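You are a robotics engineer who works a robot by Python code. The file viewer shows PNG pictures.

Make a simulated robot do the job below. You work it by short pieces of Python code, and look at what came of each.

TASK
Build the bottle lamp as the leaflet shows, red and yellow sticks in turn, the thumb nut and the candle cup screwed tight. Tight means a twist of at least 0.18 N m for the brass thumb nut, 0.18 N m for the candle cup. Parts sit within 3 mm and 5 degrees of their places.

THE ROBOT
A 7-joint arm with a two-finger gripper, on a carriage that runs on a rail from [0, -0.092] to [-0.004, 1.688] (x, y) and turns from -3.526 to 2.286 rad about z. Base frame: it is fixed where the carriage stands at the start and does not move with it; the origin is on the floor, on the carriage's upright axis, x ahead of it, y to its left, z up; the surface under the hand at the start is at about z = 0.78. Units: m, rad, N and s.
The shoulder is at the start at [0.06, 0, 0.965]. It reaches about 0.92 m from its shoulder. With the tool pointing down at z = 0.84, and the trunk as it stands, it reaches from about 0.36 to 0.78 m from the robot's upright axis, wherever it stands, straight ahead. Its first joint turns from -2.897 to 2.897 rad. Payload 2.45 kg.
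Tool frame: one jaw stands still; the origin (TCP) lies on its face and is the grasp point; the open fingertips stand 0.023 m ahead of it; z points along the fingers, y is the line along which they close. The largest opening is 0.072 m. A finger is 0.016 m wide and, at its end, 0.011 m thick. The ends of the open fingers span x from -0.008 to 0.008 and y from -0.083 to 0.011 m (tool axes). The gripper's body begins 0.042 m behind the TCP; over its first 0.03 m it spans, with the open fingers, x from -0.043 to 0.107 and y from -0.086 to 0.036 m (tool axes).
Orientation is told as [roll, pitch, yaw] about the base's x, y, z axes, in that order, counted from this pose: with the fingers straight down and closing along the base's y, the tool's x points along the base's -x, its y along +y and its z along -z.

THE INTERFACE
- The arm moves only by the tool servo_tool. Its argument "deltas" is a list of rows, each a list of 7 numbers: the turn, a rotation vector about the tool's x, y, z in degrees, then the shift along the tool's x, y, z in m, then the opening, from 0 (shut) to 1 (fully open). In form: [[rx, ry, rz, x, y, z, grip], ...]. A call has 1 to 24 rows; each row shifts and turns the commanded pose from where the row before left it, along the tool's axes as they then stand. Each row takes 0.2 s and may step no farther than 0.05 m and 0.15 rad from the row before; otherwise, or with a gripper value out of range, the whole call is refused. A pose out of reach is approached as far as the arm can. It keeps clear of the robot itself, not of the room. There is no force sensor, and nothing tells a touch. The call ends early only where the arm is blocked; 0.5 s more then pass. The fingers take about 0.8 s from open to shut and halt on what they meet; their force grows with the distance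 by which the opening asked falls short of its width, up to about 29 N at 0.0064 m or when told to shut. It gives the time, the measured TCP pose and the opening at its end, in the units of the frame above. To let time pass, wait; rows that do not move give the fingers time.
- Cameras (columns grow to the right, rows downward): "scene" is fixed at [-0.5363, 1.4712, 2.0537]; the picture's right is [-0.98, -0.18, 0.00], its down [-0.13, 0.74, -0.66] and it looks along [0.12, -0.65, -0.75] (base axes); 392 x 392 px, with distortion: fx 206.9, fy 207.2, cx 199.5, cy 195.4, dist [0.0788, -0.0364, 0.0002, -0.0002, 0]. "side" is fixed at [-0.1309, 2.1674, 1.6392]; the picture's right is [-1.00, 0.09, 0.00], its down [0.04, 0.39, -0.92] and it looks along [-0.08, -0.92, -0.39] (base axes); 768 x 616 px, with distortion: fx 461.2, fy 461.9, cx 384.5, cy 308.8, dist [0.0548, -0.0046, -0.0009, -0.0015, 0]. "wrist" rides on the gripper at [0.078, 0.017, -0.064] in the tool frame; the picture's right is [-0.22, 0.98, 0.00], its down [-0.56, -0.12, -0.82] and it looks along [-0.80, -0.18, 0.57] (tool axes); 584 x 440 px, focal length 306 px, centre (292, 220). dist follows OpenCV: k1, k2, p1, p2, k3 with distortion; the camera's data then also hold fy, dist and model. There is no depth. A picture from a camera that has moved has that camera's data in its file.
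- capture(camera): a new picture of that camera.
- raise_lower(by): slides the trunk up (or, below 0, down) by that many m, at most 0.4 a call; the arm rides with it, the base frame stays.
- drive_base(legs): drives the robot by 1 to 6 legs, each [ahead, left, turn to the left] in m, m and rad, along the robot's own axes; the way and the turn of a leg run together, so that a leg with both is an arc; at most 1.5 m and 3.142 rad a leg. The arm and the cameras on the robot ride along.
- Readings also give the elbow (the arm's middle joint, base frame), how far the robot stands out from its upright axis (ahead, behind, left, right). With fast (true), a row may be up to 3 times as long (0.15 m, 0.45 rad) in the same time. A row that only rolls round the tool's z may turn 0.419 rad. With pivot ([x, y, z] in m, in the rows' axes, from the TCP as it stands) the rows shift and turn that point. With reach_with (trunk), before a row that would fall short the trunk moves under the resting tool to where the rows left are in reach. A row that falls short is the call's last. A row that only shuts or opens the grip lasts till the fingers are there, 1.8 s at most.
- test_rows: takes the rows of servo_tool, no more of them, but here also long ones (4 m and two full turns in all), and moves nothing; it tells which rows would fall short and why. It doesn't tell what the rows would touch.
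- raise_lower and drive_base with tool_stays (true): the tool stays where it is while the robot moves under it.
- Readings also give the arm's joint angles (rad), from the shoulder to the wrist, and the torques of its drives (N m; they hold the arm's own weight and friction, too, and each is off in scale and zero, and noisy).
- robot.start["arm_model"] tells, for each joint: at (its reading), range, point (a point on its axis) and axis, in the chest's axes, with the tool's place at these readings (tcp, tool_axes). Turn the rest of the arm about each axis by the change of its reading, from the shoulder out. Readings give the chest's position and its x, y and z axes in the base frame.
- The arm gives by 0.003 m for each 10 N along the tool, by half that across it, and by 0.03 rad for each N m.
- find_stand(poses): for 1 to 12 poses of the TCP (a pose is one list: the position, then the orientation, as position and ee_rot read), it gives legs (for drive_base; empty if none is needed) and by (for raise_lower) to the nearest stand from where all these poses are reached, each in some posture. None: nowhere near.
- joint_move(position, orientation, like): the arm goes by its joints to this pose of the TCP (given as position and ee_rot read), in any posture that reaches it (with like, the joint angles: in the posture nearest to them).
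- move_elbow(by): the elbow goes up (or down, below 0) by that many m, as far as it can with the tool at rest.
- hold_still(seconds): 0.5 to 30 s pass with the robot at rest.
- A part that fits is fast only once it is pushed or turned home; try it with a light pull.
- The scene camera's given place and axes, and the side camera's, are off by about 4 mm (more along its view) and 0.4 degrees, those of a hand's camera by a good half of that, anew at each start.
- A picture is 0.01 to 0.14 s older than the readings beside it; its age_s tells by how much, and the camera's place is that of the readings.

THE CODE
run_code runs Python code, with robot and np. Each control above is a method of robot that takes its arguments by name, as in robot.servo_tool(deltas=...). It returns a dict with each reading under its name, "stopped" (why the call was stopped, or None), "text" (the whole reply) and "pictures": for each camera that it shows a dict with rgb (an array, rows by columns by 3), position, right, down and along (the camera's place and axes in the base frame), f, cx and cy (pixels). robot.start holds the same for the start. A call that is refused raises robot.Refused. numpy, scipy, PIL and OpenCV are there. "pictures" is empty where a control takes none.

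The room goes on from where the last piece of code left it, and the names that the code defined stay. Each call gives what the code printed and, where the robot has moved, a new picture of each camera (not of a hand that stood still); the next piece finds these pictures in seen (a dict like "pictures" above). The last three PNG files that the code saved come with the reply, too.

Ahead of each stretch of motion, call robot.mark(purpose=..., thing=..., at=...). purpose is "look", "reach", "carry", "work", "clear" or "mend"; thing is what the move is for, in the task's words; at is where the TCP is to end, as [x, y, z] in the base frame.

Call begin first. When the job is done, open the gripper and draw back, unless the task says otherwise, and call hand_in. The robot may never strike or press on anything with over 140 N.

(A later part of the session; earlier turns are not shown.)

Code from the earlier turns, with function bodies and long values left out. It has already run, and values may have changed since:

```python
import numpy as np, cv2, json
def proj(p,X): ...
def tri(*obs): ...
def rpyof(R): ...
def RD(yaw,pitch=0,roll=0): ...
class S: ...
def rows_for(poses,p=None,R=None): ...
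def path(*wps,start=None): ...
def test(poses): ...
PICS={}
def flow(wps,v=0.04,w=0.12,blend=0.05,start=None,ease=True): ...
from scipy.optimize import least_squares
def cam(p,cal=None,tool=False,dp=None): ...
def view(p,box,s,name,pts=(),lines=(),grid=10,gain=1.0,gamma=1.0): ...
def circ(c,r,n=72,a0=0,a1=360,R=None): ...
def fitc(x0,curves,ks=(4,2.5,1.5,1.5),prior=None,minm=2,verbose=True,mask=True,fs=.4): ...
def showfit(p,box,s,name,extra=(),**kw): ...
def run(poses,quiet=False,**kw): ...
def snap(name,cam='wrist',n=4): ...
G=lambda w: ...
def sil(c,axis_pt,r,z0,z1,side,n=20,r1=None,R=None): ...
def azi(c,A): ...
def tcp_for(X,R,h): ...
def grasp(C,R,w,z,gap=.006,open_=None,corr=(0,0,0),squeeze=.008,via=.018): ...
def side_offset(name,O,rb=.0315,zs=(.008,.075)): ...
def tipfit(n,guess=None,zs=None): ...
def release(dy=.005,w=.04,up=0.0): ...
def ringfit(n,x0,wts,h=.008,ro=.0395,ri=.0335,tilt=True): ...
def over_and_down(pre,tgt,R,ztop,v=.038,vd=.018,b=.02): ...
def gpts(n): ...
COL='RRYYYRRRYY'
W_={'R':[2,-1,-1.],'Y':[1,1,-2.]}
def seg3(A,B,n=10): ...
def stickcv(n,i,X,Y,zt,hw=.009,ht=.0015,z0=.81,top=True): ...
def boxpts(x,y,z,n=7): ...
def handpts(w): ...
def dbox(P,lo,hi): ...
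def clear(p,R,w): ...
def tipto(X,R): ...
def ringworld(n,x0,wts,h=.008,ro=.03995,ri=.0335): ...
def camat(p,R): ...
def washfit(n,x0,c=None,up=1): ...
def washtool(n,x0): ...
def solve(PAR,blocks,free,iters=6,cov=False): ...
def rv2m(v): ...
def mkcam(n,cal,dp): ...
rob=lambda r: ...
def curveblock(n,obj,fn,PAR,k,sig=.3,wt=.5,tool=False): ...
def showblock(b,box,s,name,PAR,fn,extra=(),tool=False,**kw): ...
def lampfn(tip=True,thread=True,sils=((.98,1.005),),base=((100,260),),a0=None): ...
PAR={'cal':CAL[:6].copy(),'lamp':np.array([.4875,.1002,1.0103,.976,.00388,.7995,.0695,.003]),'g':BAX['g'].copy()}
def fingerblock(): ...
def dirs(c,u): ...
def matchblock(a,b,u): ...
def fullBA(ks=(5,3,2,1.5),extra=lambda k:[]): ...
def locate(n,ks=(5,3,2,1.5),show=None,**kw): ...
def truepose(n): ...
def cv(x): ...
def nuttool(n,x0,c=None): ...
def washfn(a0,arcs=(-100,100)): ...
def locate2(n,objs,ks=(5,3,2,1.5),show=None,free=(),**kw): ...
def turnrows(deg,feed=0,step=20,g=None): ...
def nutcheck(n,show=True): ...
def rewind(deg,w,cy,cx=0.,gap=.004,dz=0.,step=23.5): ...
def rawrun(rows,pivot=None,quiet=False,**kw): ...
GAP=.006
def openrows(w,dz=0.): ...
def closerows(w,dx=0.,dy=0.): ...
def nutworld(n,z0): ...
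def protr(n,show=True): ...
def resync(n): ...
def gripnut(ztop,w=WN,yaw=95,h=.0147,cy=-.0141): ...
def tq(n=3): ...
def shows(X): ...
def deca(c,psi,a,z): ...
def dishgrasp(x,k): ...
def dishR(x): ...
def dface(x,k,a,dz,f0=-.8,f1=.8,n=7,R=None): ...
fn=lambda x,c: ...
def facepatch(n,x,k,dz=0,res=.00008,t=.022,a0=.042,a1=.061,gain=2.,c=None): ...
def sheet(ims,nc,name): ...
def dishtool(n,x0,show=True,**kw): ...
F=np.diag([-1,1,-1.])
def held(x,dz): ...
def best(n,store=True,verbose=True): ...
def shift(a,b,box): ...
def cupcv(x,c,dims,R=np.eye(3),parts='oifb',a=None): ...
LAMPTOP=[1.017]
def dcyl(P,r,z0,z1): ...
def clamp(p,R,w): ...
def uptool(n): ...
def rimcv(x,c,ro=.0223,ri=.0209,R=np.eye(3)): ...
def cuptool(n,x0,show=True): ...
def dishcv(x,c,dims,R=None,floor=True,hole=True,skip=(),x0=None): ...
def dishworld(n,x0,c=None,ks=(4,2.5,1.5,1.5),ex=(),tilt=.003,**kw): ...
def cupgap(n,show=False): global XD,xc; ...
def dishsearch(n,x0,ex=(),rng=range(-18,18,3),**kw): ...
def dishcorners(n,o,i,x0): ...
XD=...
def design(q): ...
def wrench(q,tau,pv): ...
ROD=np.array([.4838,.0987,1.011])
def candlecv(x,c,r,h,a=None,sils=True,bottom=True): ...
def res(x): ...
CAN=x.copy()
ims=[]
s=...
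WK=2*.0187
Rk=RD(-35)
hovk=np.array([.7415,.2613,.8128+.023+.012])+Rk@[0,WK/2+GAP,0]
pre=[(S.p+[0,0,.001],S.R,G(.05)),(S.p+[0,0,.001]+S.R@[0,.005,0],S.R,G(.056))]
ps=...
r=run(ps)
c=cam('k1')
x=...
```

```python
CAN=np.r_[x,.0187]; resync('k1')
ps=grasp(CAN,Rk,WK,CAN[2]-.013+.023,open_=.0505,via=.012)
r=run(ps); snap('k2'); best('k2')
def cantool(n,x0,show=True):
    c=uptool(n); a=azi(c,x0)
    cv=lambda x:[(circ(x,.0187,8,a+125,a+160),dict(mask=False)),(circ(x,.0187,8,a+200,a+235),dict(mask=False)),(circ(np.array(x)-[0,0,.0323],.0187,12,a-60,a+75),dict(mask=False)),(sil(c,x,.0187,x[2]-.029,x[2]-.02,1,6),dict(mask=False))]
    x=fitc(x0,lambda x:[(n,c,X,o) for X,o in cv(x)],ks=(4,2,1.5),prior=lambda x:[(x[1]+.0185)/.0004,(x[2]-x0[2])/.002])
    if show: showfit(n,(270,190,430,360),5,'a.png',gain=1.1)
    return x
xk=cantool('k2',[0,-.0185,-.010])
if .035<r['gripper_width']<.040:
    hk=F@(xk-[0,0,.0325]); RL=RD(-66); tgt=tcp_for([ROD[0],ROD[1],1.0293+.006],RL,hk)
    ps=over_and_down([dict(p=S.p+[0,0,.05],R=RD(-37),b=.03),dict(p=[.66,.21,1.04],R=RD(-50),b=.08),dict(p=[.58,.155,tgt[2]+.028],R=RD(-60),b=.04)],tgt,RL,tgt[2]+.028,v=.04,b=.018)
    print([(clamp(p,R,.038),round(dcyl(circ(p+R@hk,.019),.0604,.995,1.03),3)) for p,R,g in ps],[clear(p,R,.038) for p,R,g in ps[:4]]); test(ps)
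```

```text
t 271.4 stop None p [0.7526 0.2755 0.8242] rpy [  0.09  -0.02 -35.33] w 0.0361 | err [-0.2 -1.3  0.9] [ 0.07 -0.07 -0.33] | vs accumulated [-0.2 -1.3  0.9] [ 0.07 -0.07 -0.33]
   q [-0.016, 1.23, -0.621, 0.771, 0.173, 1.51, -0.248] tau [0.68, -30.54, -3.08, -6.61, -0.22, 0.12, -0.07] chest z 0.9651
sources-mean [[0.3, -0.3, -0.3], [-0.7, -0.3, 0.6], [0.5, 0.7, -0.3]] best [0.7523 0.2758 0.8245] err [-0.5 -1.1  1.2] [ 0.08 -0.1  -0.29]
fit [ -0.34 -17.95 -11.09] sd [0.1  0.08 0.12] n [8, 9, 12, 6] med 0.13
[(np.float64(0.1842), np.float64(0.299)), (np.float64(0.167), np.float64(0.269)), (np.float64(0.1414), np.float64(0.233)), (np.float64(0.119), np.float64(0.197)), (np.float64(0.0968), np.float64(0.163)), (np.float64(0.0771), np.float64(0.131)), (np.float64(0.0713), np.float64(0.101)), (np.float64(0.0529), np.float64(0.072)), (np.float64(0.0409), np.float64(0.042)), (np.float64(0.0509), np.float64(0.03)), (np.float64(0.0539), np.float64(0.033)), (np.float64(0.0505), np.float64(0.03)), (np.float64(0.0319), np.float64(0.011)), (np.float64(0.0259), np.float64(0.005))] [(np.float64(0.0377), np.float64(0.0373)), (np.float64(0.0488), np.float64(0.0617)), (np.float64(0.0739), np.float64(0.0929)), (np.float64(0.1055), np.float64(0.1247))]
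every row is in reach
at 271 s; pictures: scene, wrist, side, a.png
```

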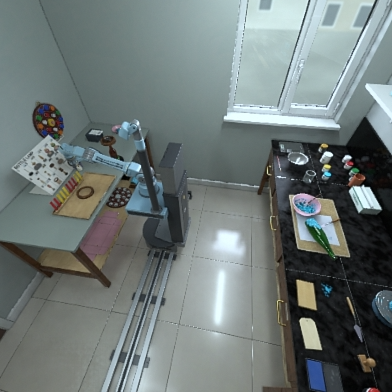

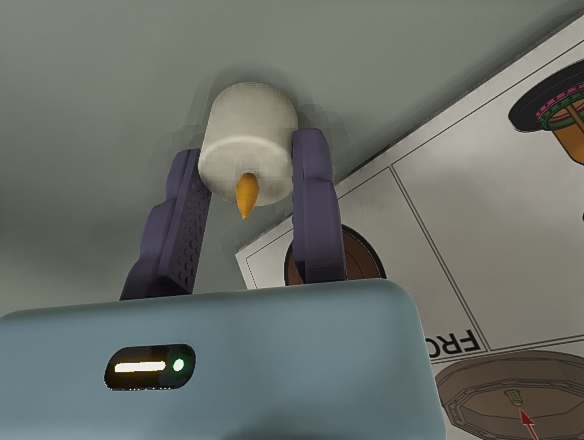

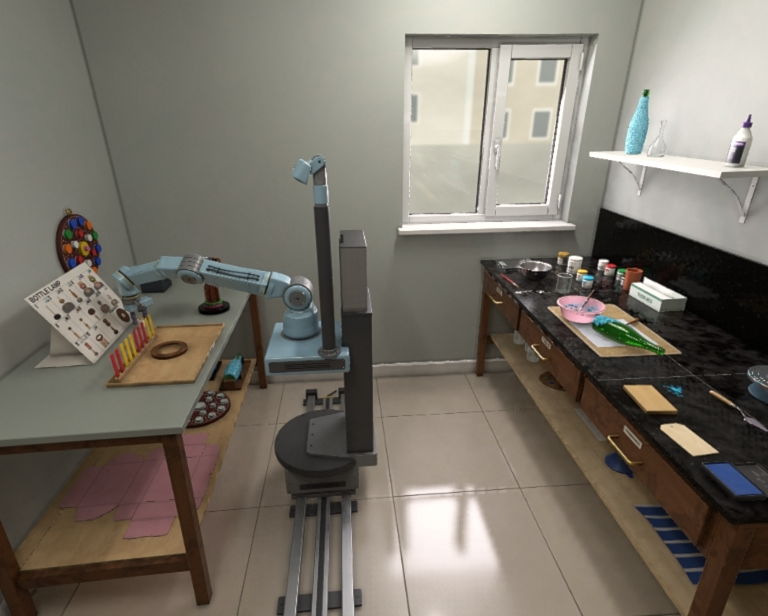

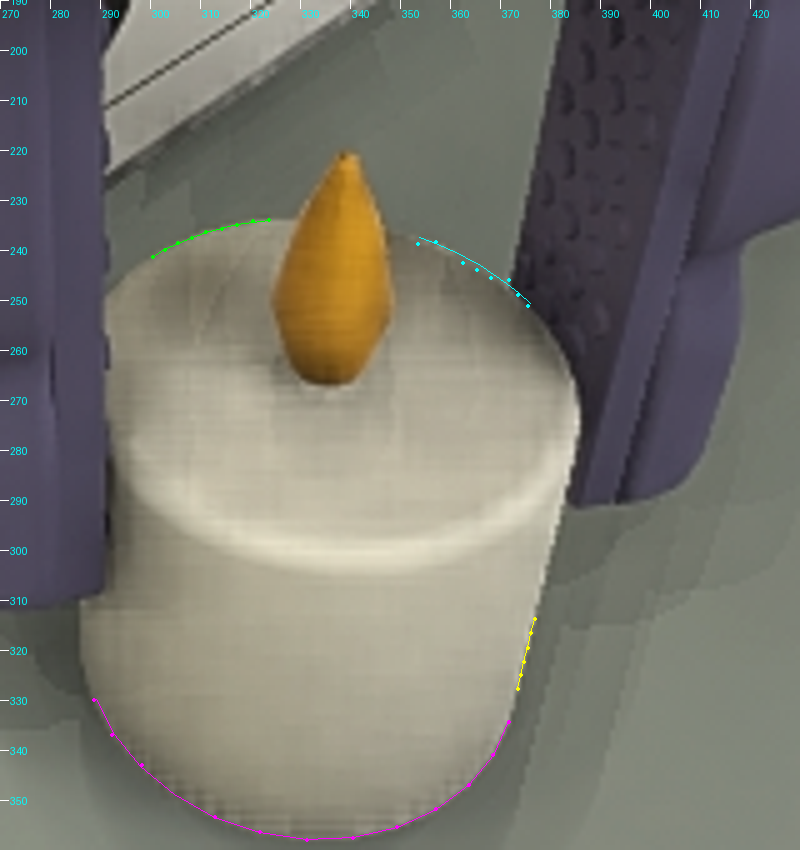

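```python
robot.mark(purpose="carry",thing="candle",at=[float(v) for v in tgt-[0,0,.019]])
r=run(ps); snap('k3'); m,Rm=best('k3')
xk=cantool('k3',xk,show=False)
XD=dishworld('k3',XD,ex=((280,215,400,385),),ks=(6,4,2.5,1.5,1.5)); c=cam('k3')
B=m+Rm@F@(xk-[0,0,.0325]); print('candle bottom',B*1000,'vs dish',(B-XD[:3])*1000)
showfit('k3',(180,200,520,440),3.5,'a.png',gain=1.4,extra=[proj(c,circ([XD[0],XD[1],XD[2]+.0118],.0223))])
```

```text
t 274.7 stop None p [0.4985 0.1065 1.0805] rpy [ -0.03  -0.06 -65.84] w 0.0361 | err [-1.9  0.8  1.6] [-0.06  0.    0.16] | vs accumulated [-1.9  0.8  1.6] [-0.06  0.    0.16]
   q [0.026, 0.588, -0.937, 1.41, -0.023, 1.648, -0.316] tau [1.09, -19.84, -3.98, -7.06, -0.12, -0.03, -0.04] chest z 0.9651
sources-mean [[-0.9, -0.4, 0.5], [0.3, -0.1, -0.6], [0.7, 0.6, 0.1]] best [0.4994 0.1069 1.08  ] err [-1.   1.2  1.1] [-0.1  -0.04  0.14]
fit [ -0.37 -17.93 -11.33] sd [0.12 0.09 0.17] n [8, 9, 13, 6] med 0.23
dish [ 482.83   98.71 1017.09] [ 0.06 -0.14 25.6 ] n 71
candle bottom [ 482.8994   99.7916 1036.1495] vs dish [ 0.0696  1.077  19.0587]
at 275 s; pictures: scene, wrist, side, a.png
```

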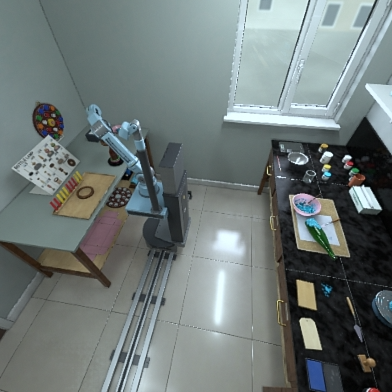

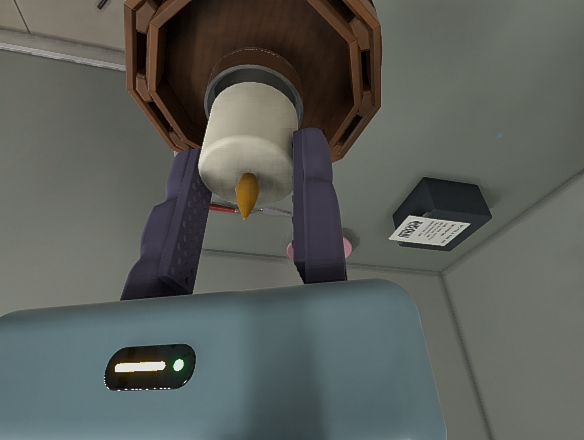

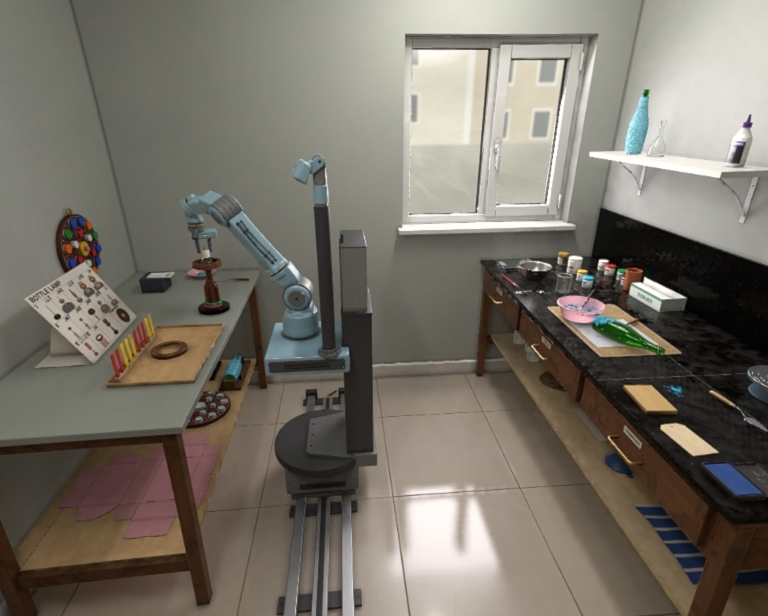

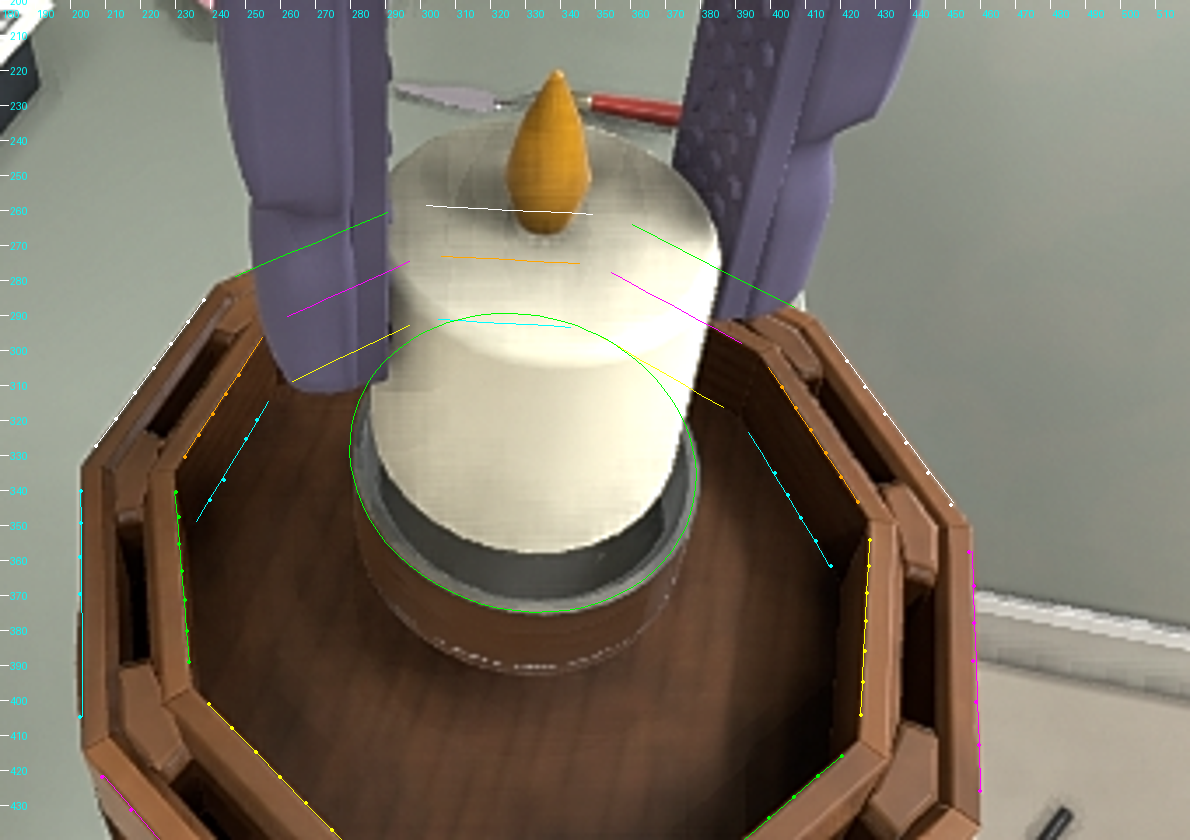

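```python
d=np.array([0.0001,-.0007,0])
ps=path(dict(p=S.p+d+[0,0,-.005],n=1),dict(p=S.p+d+[0,0,-.016],n=2),dict(p=S.p+d+[0,0,-.0205],n=2))
r=run(ps); snap('k4'); m,Rm=best('k4')
XD=dishworld('k4',XD,ex=((280,215,400,370),),ks=(6,4,2.5,1.5,1.5)); c=cam('k4')
B=m+Rm@F@(xk-[0,0,.0325]); print('candle bottom vs dish',(B-XD[:3])*1000)
showfit('k4',(180,180,520,440),3.5,'a.png',gain=1.4,extra=[proj(c,circ([XD[0],XD[1],XD[2]+.0118],.0223)),proj(c,circ(m+Rm@F@xk,.0187))])
```

```text
t 275.9 stop None p [0.5004 0.1044 1.0604] rpy [ -0.13  -0.03 -66.02] w 0.0361 | err [-0.  -0.6  2. ] [-0.08  0.1  -0.02] | vs accumulated [-0.  -0.6  2. ] [-0.08  0.1  -0.02]
   q [0.028, 0.606, -0.93, 1.447, 0.014, 1.588, -0.305] tau [-0.43, -16.8, -2.89, -6.6, 0.2, -0.1, 0.03] chest z 0.9652
sources-mean [[-0.3, -0.4, 0.1], [0.3, 0.1, 0.1], [-0.1, 0.3, -0.2]] best [0.5007 0.1048 1.0603] err [ 0.2 -0.2  1.9] [-0.11  0.15 -0.01]
dish [ 483.79   98.34 1016.82] [ 0.07 -0.06 25.31] n 82
candle bottom vs dish [ 0.2368 -0.5832 -0.2589]
at 276 s; pictures: scene, wrist, side, a.png
```

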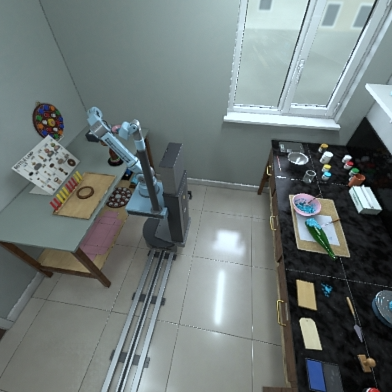

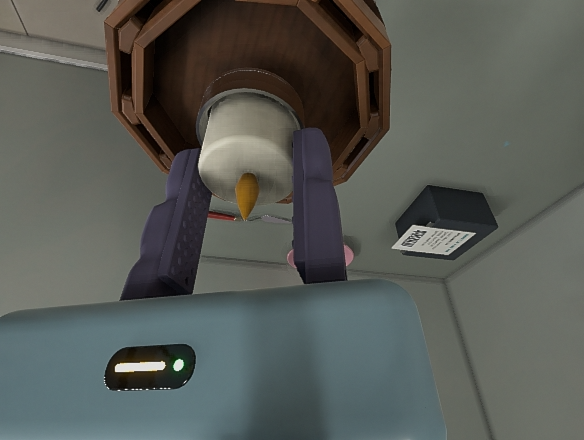

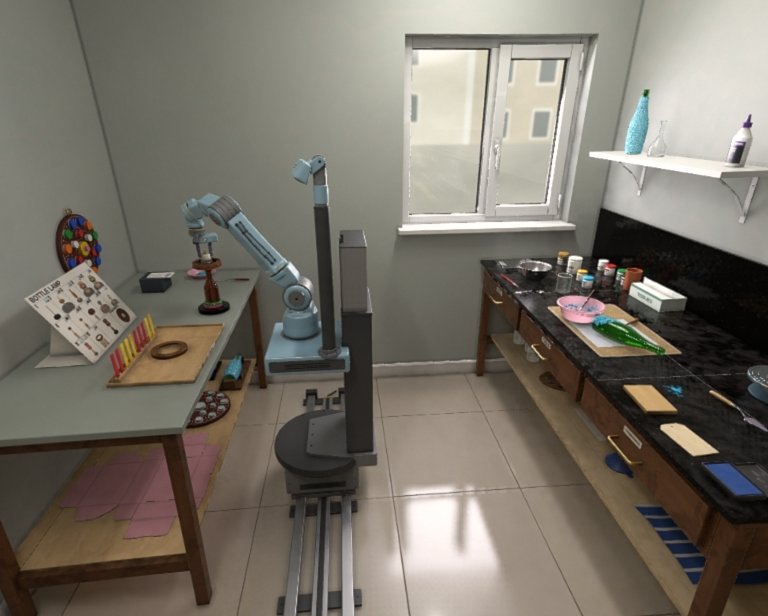

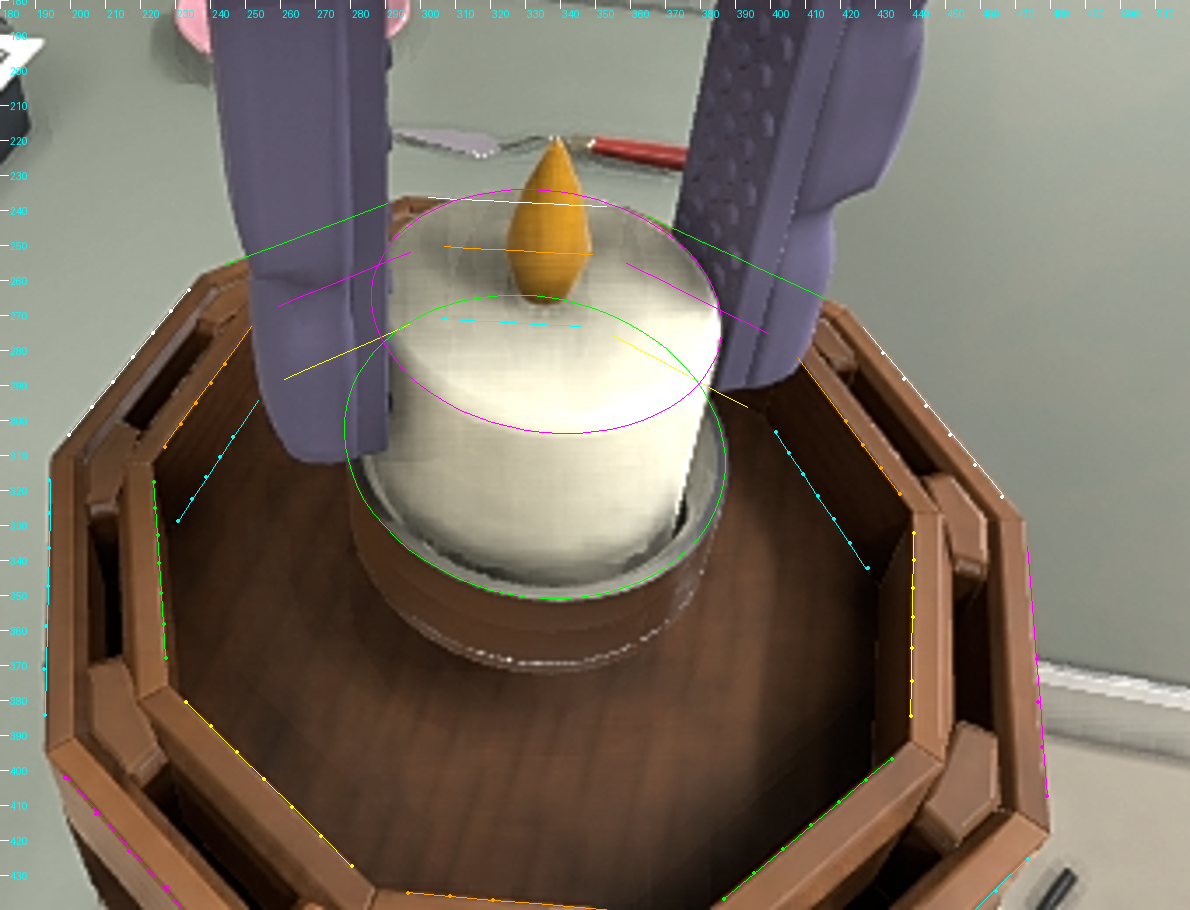

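```python
print({k:v for k,v in PAR.items() if k not in PICS}); print(W_)
shows([.647,.55,.88]);
view('t1',(60,120,520,340),3,'a.png',gain=1.3,grid=20)
view('h1',(215,130,420,275),6,'b.png',gain=1.4)
```

```text
{'cal': array([ 0.0011, -0.0021, -0.0051, -0.0021,  0.0033, -0.0054]), 'lamp': array([0.4838, 0.0987, 1.011 , 0.9769, 0.0039, 0.8011, 0.0688, 0.0029]), 'g': array([0.0078, 0.0007, 0.0232]), 'X0': array([ 0.7519, -0.1699,  0.8556]), 'X1': array([ 0.7523, -0.247 ,  0.8563]), 'X2': array([ 0.8674, -0.2468,  0.8565]), 'X3': array([0.4805, 0.0407, 0.8027]), 'X4': array([0.5251, 0.0528, 0.8033]), 'X5': array([0.487 , 0.1002, 1.0098]), 'X6': array([0.5465, 0.6676, 0.7918]), 'X7': array([0.5847, 0.769 , 0.7943]), 'wash': array([0.4877, 0.1008, 0.9832]), 'dish': array([0.5465, 0.667 , 0.8077, 0.0002, 0.0001, 0.0045, 0.0577, 0.0452, 0.016 , 0.0049])}
{'R': [2, -1, -1.0], 'Y': [1, 1, -2.0]}
t1 [310. 228.] 0.285 [0.446 0.588 1.079] True
b4 [ 21. 307.] 0.637 [0.402 0.1   1.258] False
b5 [ 16. 300.] 0.631 [0.401 0.099 1.245] False
p1 [95. 81.] 0.275 [0.435 0.381 0.925] False
p2 [54.  5.] 0.274 [0.438 0.374 0.882] False
c3 [364. 162.] 0.62 [0.456 0.016 1.131] True
c4 [364. 157.] 0.619 [0.456 0.013 1.121] True
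c5 [365. 155.] 0.616 [0.457 0.014 1.117] True
c6 [365. 156.] 0.616 [0.456 0.014 1.117] True
c8 [377. 157.] 0.614 [0.462 0.013 1.115] True
at 276 s; pictures: a.png, b.png
```

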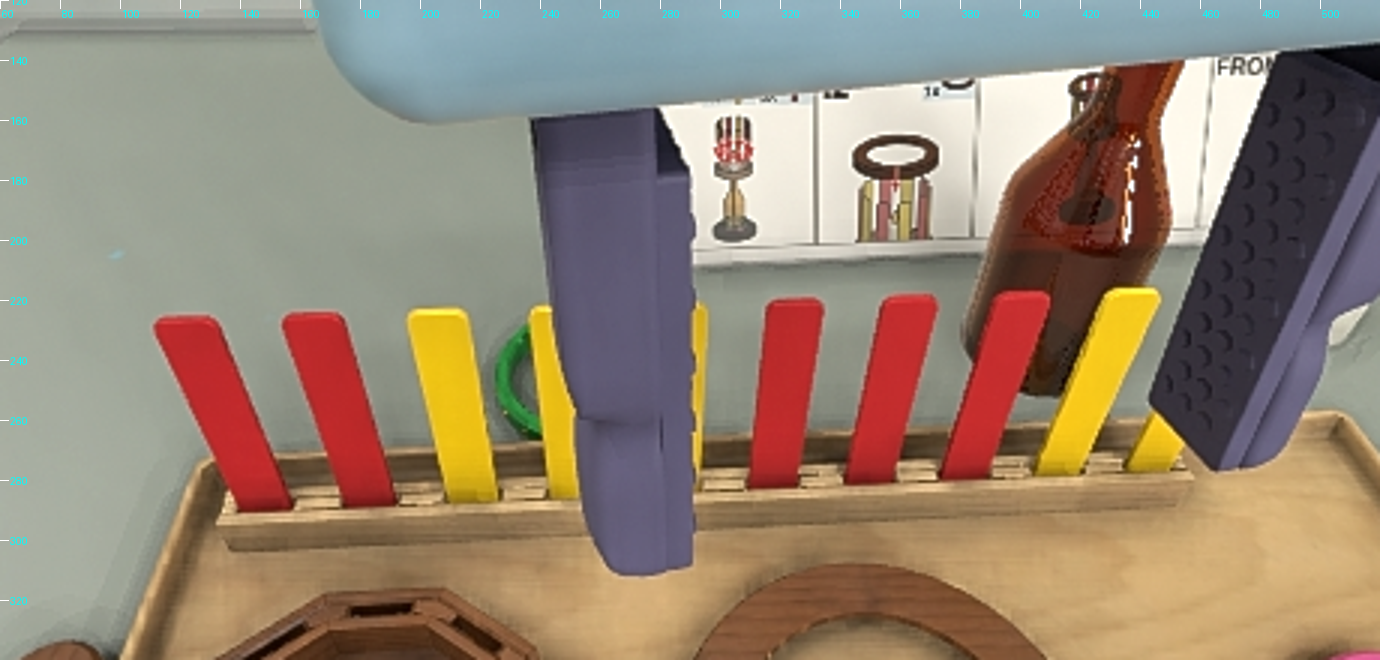

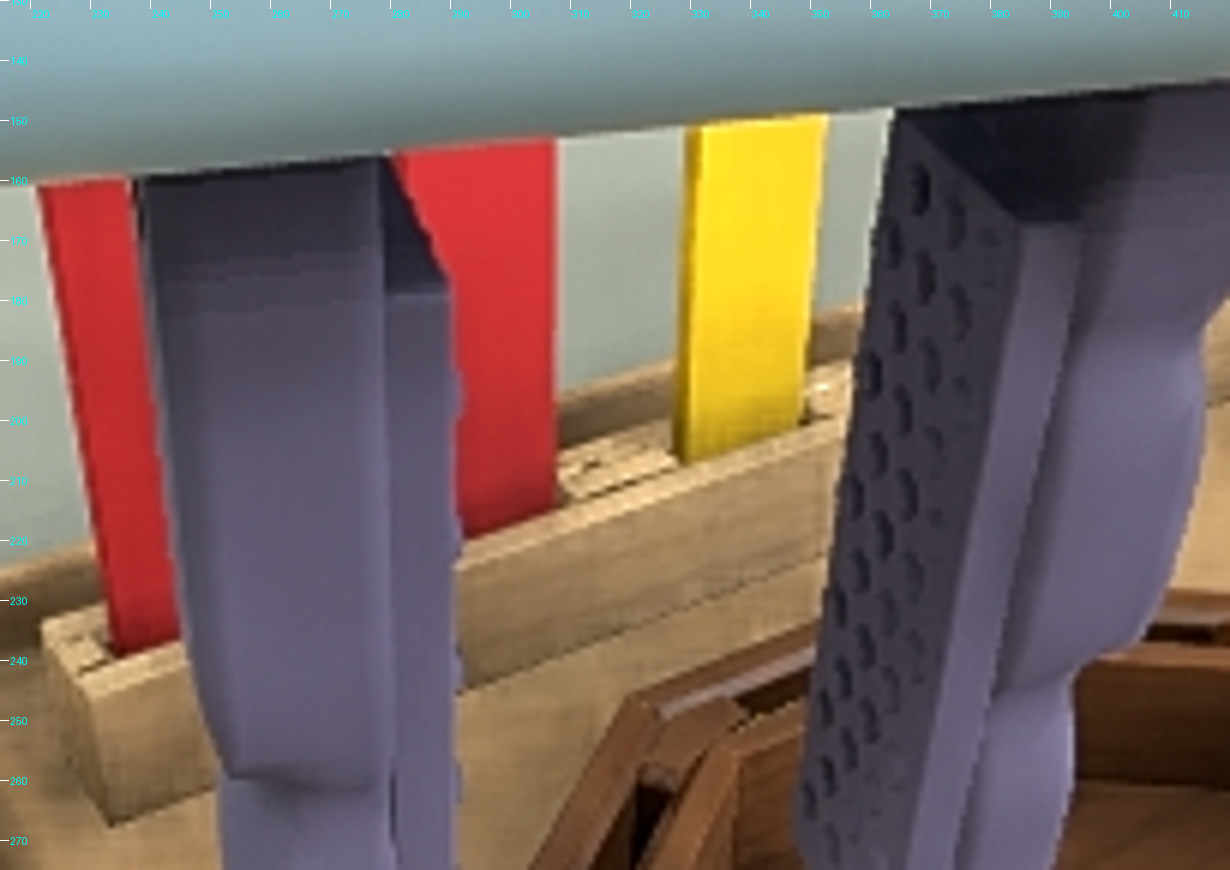

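```python
def rowcv(x,views):
    x0,sl,y0,pt,zt,hw=x; out=[]
    for n,ids,z0,top in views:
        for i in ids:
            Y=y0-pt*i; out+=stickcv(n,i,x0+sl*(Y-.55),Y,zt,hw=hw,z0=z0,top=top)
    return out
V=[('t1',[0,1,2,5,6,8],.815,True),('h1',[0,1,2,5,6,7],.812,False),('c10',[9,8,7,6],.815,True),('t2',[0,1,2,3,4,5],.812,False)]
x=fitc([.647,0,.7157,.036,.890,.009],lambda x:rowcv(x,V),ks=(3,2,1.5,1.5))
ROW=x.copy()
showfit('t1',(100,200,470,310),3.6,'a.png',gain=1.3,grid=20)
showfit('c10',(0,200,150,310),7,'b.png',gain=1.3,grid=20)
view('c9',(340,140,410,230),10,'c.png',gain=1.3,lines=[proj(cam('c9'),X) for n,c,X,o in rowcv(x,[('c9',range(10),.81,True)])])
```

```text
fit [644.98  -8.66 714.95  35.74 891.32   8.57] sd [0.07 0.62 0.06 0.02 0.13 0.04] n [12, 12, 4, 12, 12, 4, 12, 12, 4, 12, 12, 4, 12, 12, 4, 10, 3, 3, 6, 0, 1, 5, 2, 0, 0, 0, 0, 0, 0, 0, 9, 12, 4, 9, 12, 4, 10, 11, 4, 9, 11, 4, 0, 0, 1, 3, 2, 3, 2, 3, 2, 2, 1, 2] med 0.41
at 276 s; pictures: a.png, b.png, c.png
```

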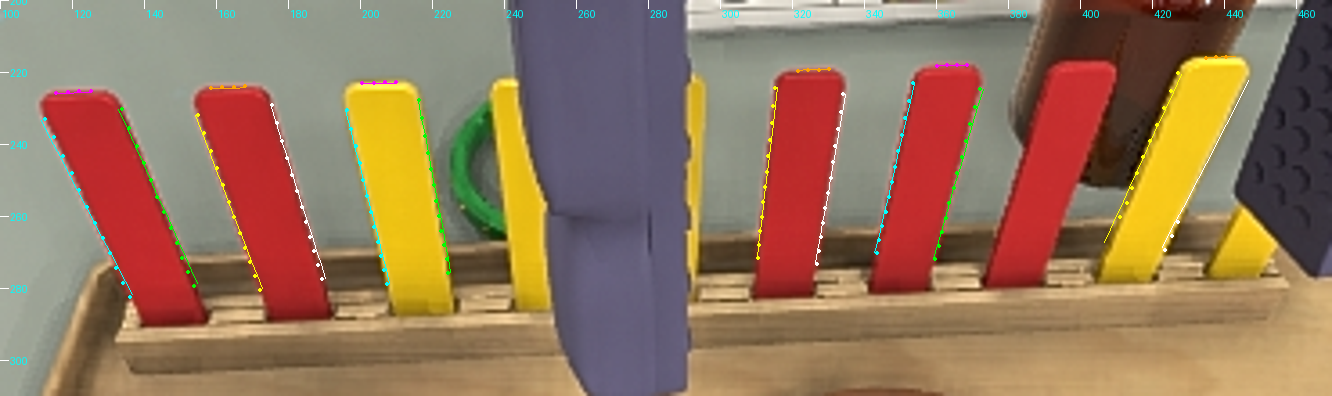

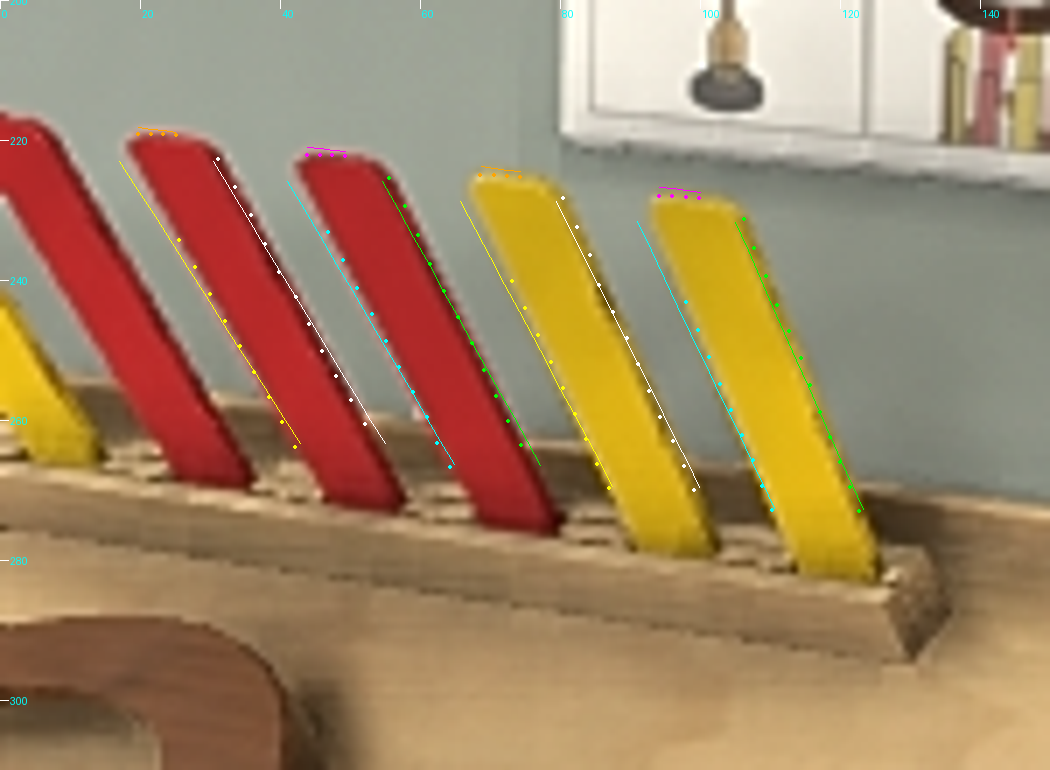

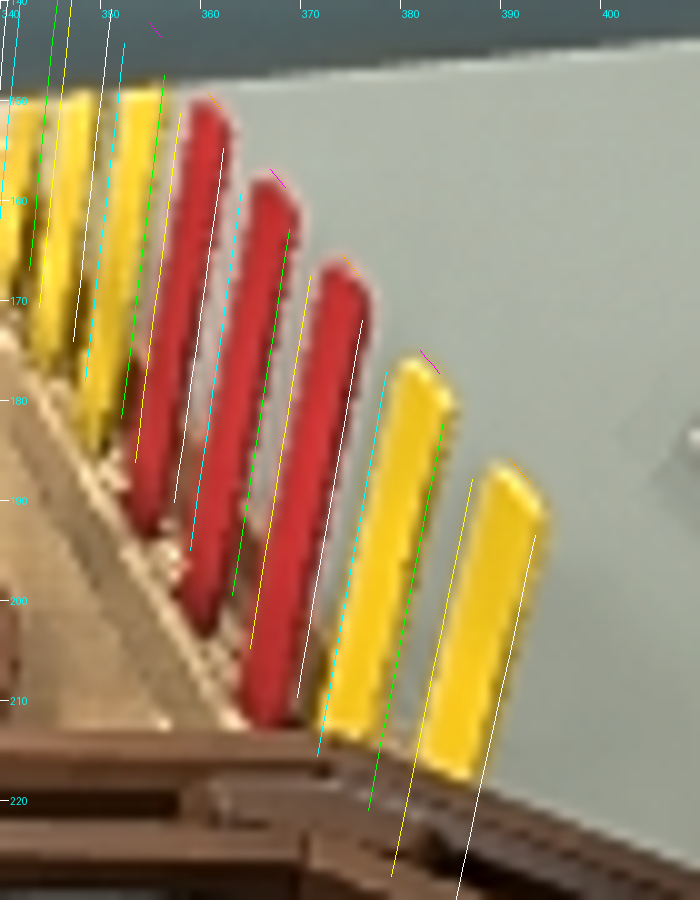

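```python
def stick3(n,col,B,T,hw,yaw=0.,ht=.0015,f0=.15,f1=.92,top=True,c=None,npt=12,**kw):
    """silhouette of a stick from bottom centre B to top centre T; face normal at angle yaw"""
    c=c or cam(n); B=np.array(B,float);T=np.array(T,float); ax=(T-B)/np.linalg.norm(T-B)
    nn=np.array([np.cos(yaw),np.sin(yaw),0]); nn=nn-ax*(nn@ax); nn/=np.linalg.norm(nn); tt=np.cross(ax,nn)
    o=dict(wts=W_[col],minm=12,**kw); d=c['position']-B; sn=np.sign(d@nn); st=np.sign(d@tt) if abs(d@tt)>hw else 0; out=[]
    for s_ in (1,-1):
        off=tt*s_*hw+nn*ht*(-sn if s_==st else sn)
        out.append((n,c,seg3(B+(T-B)*f0+off,B+(T-B)*f1+off,npt),o))
    if top: out.append((n,c,seg3(T-nn*ht*sn-tt*.004,T-nn*ht*sn+tt*.004,4),o))
    return out
def rackBT(x,i):
    x0,sl,y0,pt,zt,hw,ln=x[:7]; Y=y0-pt*i; X=x0+sl*(Y-.55); return np.array([X,Y,.795]),np.array([X+ln,Y,zt])
def rowcv(x,views):
    out=[]
    for n,ids,top in views:
        for i in ids: out+=stick3(n,COL[i],*rackBT(x,i),x[5],top=top,f1=.92 if top else .5)
    return out
V=[('t1',[0,1,2,5,6,8],True),('h1',[0,1,2],False),('c10',[9,8,7,6],True),('t2',[0,1,2,3,4,5],False),('c9',[5,6,7,8,9],True),('c3',[8,9],True),('n13',[8,9],True),('n3',[8,9],True)]
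x=fitc([.644,0,.7157,.036,.890,.009,.004],lambda x:rowcv(x,V),ks=(3,2,1.5,1.5))
ROW=x.copy()
showfit('t1',(100,200,470,310),3.6,'a.png',gain=1.3,grid=20)
showfit('c10',(0,200,150,310),7,'b.png',gain=1.3,grid=20)
showfit('c9',(340,140,410,230),10,'c.png',gain=1.3)
```

```text
fit [642.38  -7.19 715.27  35.81 889.     8.4    4.68] sd [0.09 0.37 0.04 0.01 0.18 0.03 0.17] n [12, 12, 4, 12, 12, 4, 12, 12, 4, 12, 12, 4, 12, 12, 4, 12, 4, 4, 12, 0, 0, 12, 10, 0, 12, 12, 4, 12, 12, 4, 12, 12, 4, 12, 12, 4, 0, 0, 2, 7, 6, 7, 6, 6, 6, 6, 5, 6, 11, 12, 0, 12, 12, 4, 12, 12, 4, 11, 10, 4, 8, 7, 4, 12, 12, 4, 0, 0, 0, 12, 12, 4, 2, 0, 0, 0, 0, 0, 0, 0, 0] med 0.28
at 276 s; pictures: a.png, b.png, c.png
```

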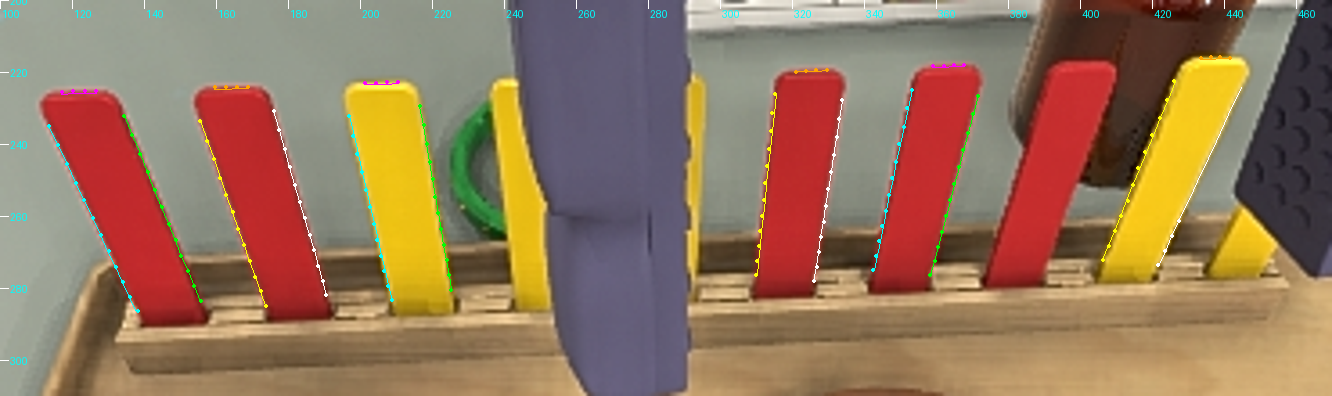

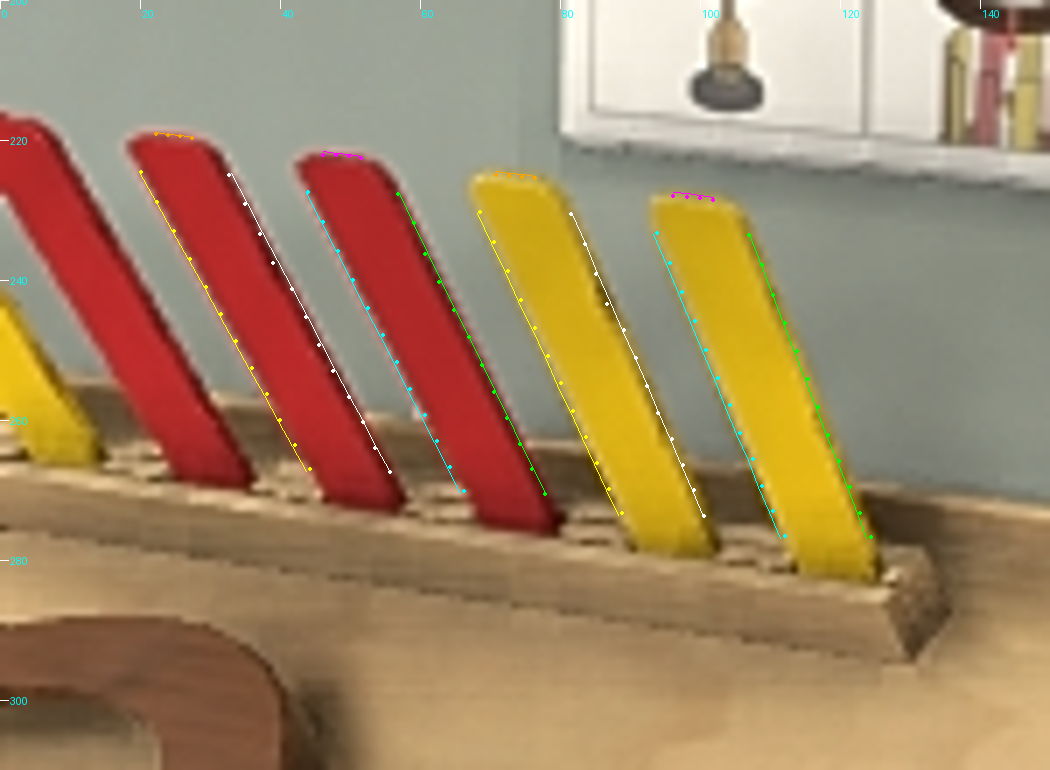

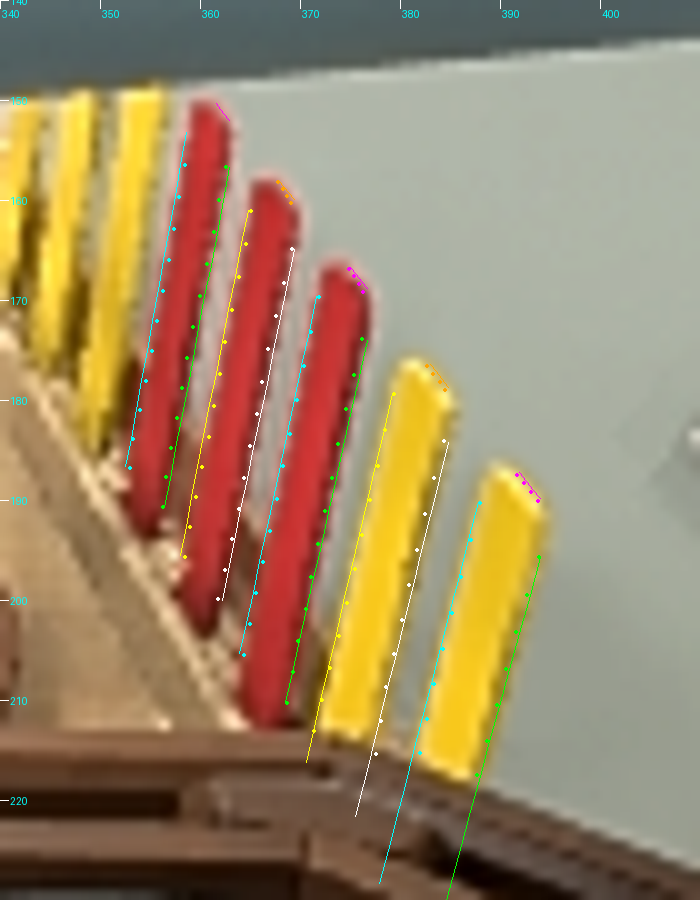

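```python
XD=np.array([.4833,.0985,1.0170,0,0,np.radians(25.45)]); ROD=np.array([.4833,.0985,1.011]); PAR['lamp'][:2]=ROD[:2]
RS=RD(-89.6); ZG=.896
def pickpose(i,gap=.009):
    B,T=rackBT(ROW,i); return np.array([B[0],B[1],ZG])+RS@[0,.0015+gap,0]
pre=release(dy=.005,w=.05,up=.0005)
a=pickpose(9)
ps=over_and_down([dict(p=pre[-1][0]+[0,0,.05],b=.012),dict(p=[.56,.22,1.10],R=RD(-76),g=G(.035),b=.06),dict(p=a+[-.01,-.02,.085],R=RS,g=G(.017),b=.04)],a,RS,ZG+.05,v=.04,vd=.016,b=.015) if False else None
ps=flow([dict(p=pre[-1][0]+[0,0,.05],b=.012),dict(p=[.56,.22,1.09],R=RD(-76),g=G(.035),b=.06),dict(p=a+[0,0,.07],R=RS,g=G(.017),b=.03),dict(p=a+[0,0,.028])],v=.04,start=pre[-1])
ps+=flow([dict(p=a)],v=.016,start=ps[-1])
LAMPTOP[0]=1.03
for p,R,g in ps: P=p+handpts(g*.072)@R.T; print(p.round(3),round(g*.072,3),round(min(dcyl(P,.019,1.,1.05),dcyl(P,.005,1.,1.071)),3),clamp(p,R,g*.072),clear(p,R,g*.072))
test(pre+ps)
```

```text
[0.505 0.107 1.077] 0.05 0.006 0.0243 (np.float64(0.3177), np.float64(0.41))
[0.51  0.116 1.107] 0.049 0.018 0.0543 (np.float64(0.3329), np.float64(0.4195))
[0.525 0.149 1.102] 0.044 0.021 0.0489 (np.float64(0.3054), np.float64(0.3636))
[0.541 0.181 1.096] 0.04 0.046 0.0429 (np.float64(0.277), np.float64(0.3454))
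[0.557 0.213 1.086] 0.036 0.079 0.0471 (np.float64(0.2447), np.float64(0.3269))
[0.573 0.243 1.072] 0.033 0.106 0.0727 (np.float64(0.2113), np.float64(0.3064))
[0.588 0.271 1.053] 0.03 0.126 0.0977 (np.float64(0.1771), np.float64(0.2843))
[0.603 0.298 1.034] 0.027 0.152 0.1146 (np.float64(0.1434), np.float64(0.2619))
[0.617 0.326 1.014] 0.024 0.182 0.1403 (np.float64(0.1116), np.float64(0.2395))
[0.632 0.353 0.995] 0.021 0.215 0.1709 (np.float64(0.0834), np.float64(0.217))
[0.647 0.38  0.974] 0.018 0.248 0.2034 (np.float64(0.0604), np.float64(0.1945))
[0.654 0.393 0.942] 0.017 0.264 0.2195 (np.float64(0.0285), np.float64(0.1724))
[0.654 0.393 0.924] 0.017 0.264 0.2195 (np.float64(0.0104), np.float64(0.1632))
[0.654 0.393 0.917] 0.017 0.264 0.2195 (np.float64(0.0042), np.float64(0.1597))
[0.654 0.393 0.903] 0.017 0.265 0.2202 (np.float64(0.003), np.float64(0.1527))
[0.654 0.393 0.896] 0.017 0.266 0.2208 (np.float64(0.003), np.float64(0.1492))
every row is in reach
at 276 s; pictures: scene, wrist, side
```

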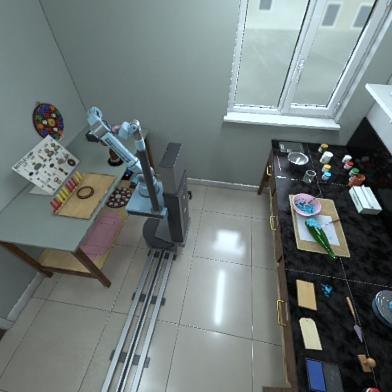

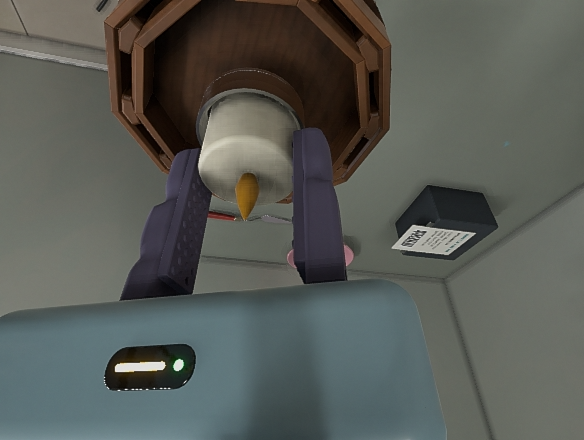

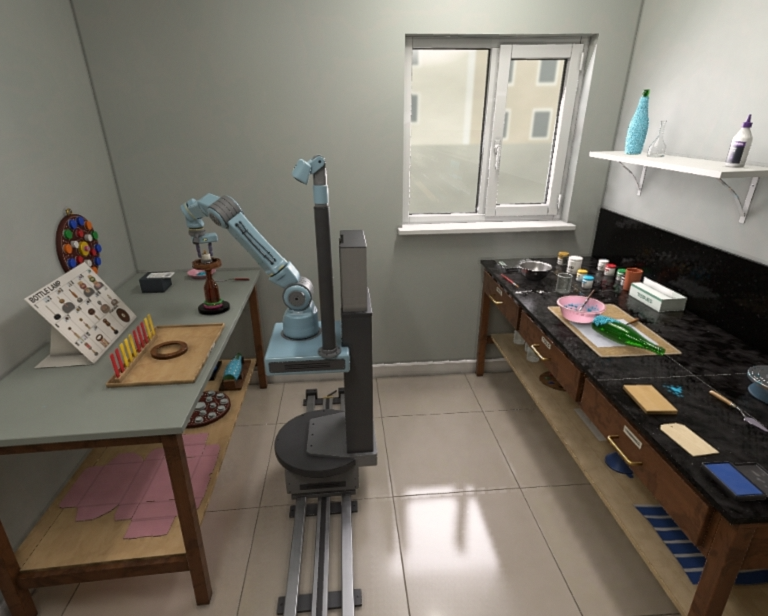

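```python
SG=.0107; a=pickpose(9,SG)
ps=flow([dict(p=pre[-1][0]+[0,0,.05],b=.012),dict(p=[.56,.22,1.09],R=RD(-76),g=G(.035),b=.06),dict(p=a+[0,0,.075],R=RS,g=G(.018),b=.03),dict(p=a+[0,0,.028])],v=.04,start=pre[-1])
ps+=flow([dict(p=a)],v=.016,start=ps[-1])
robot.mark(purpose="clear",thing="candle",at=[0.505,0.107,1.11])
run(pre,quiet=True)
robot.mark(purpose="reach",thing="yellow stick",at=[float(v) for v in pickpose(9,0)])
r=run(ps); snap('s9a'); m,Rm=best('s9a')
c=cam('s9a'); view('s9a',(240,200,420,440),4.5,'a.png',gain=1.3,lines=[proj(c,X) for i in (9,8) for n,c_,X,o in stick3('s9a','Y',*rackBT(ROW,i),ROW[5],f0=.1,f1=1)])
```

```text
t 280.7 stop None p [0.6557 0.392  0.8974] rpy [ -0.3   -0.02 -89.58] w 0.0184 | err [ 0.  -1.   1.4] [-0.02  0.3   0.02] | vs accumulated [ 0.  -1.   1.4] [-0.02  0.3   0.02]
   q [-0.501, 0.993, -1.004, 1.405, 0.44, 1.436, 0.559] tau [0.88, -24.37, -6.15, -5.19, -0.1, 0.08, -0.08] chest z 0.9648
sources-mean [[-0.3, -0.3, 0.4], [-0.1, 0.6, -0.2], [0.5, -0.4, -0.3]] best [0.656  0.3923 0.897 ] err [ 0.3 -0.8  1. ] [-0.04  0.3   0.01]
at 281 s; pictures: scene, wrist, side, a.png
```

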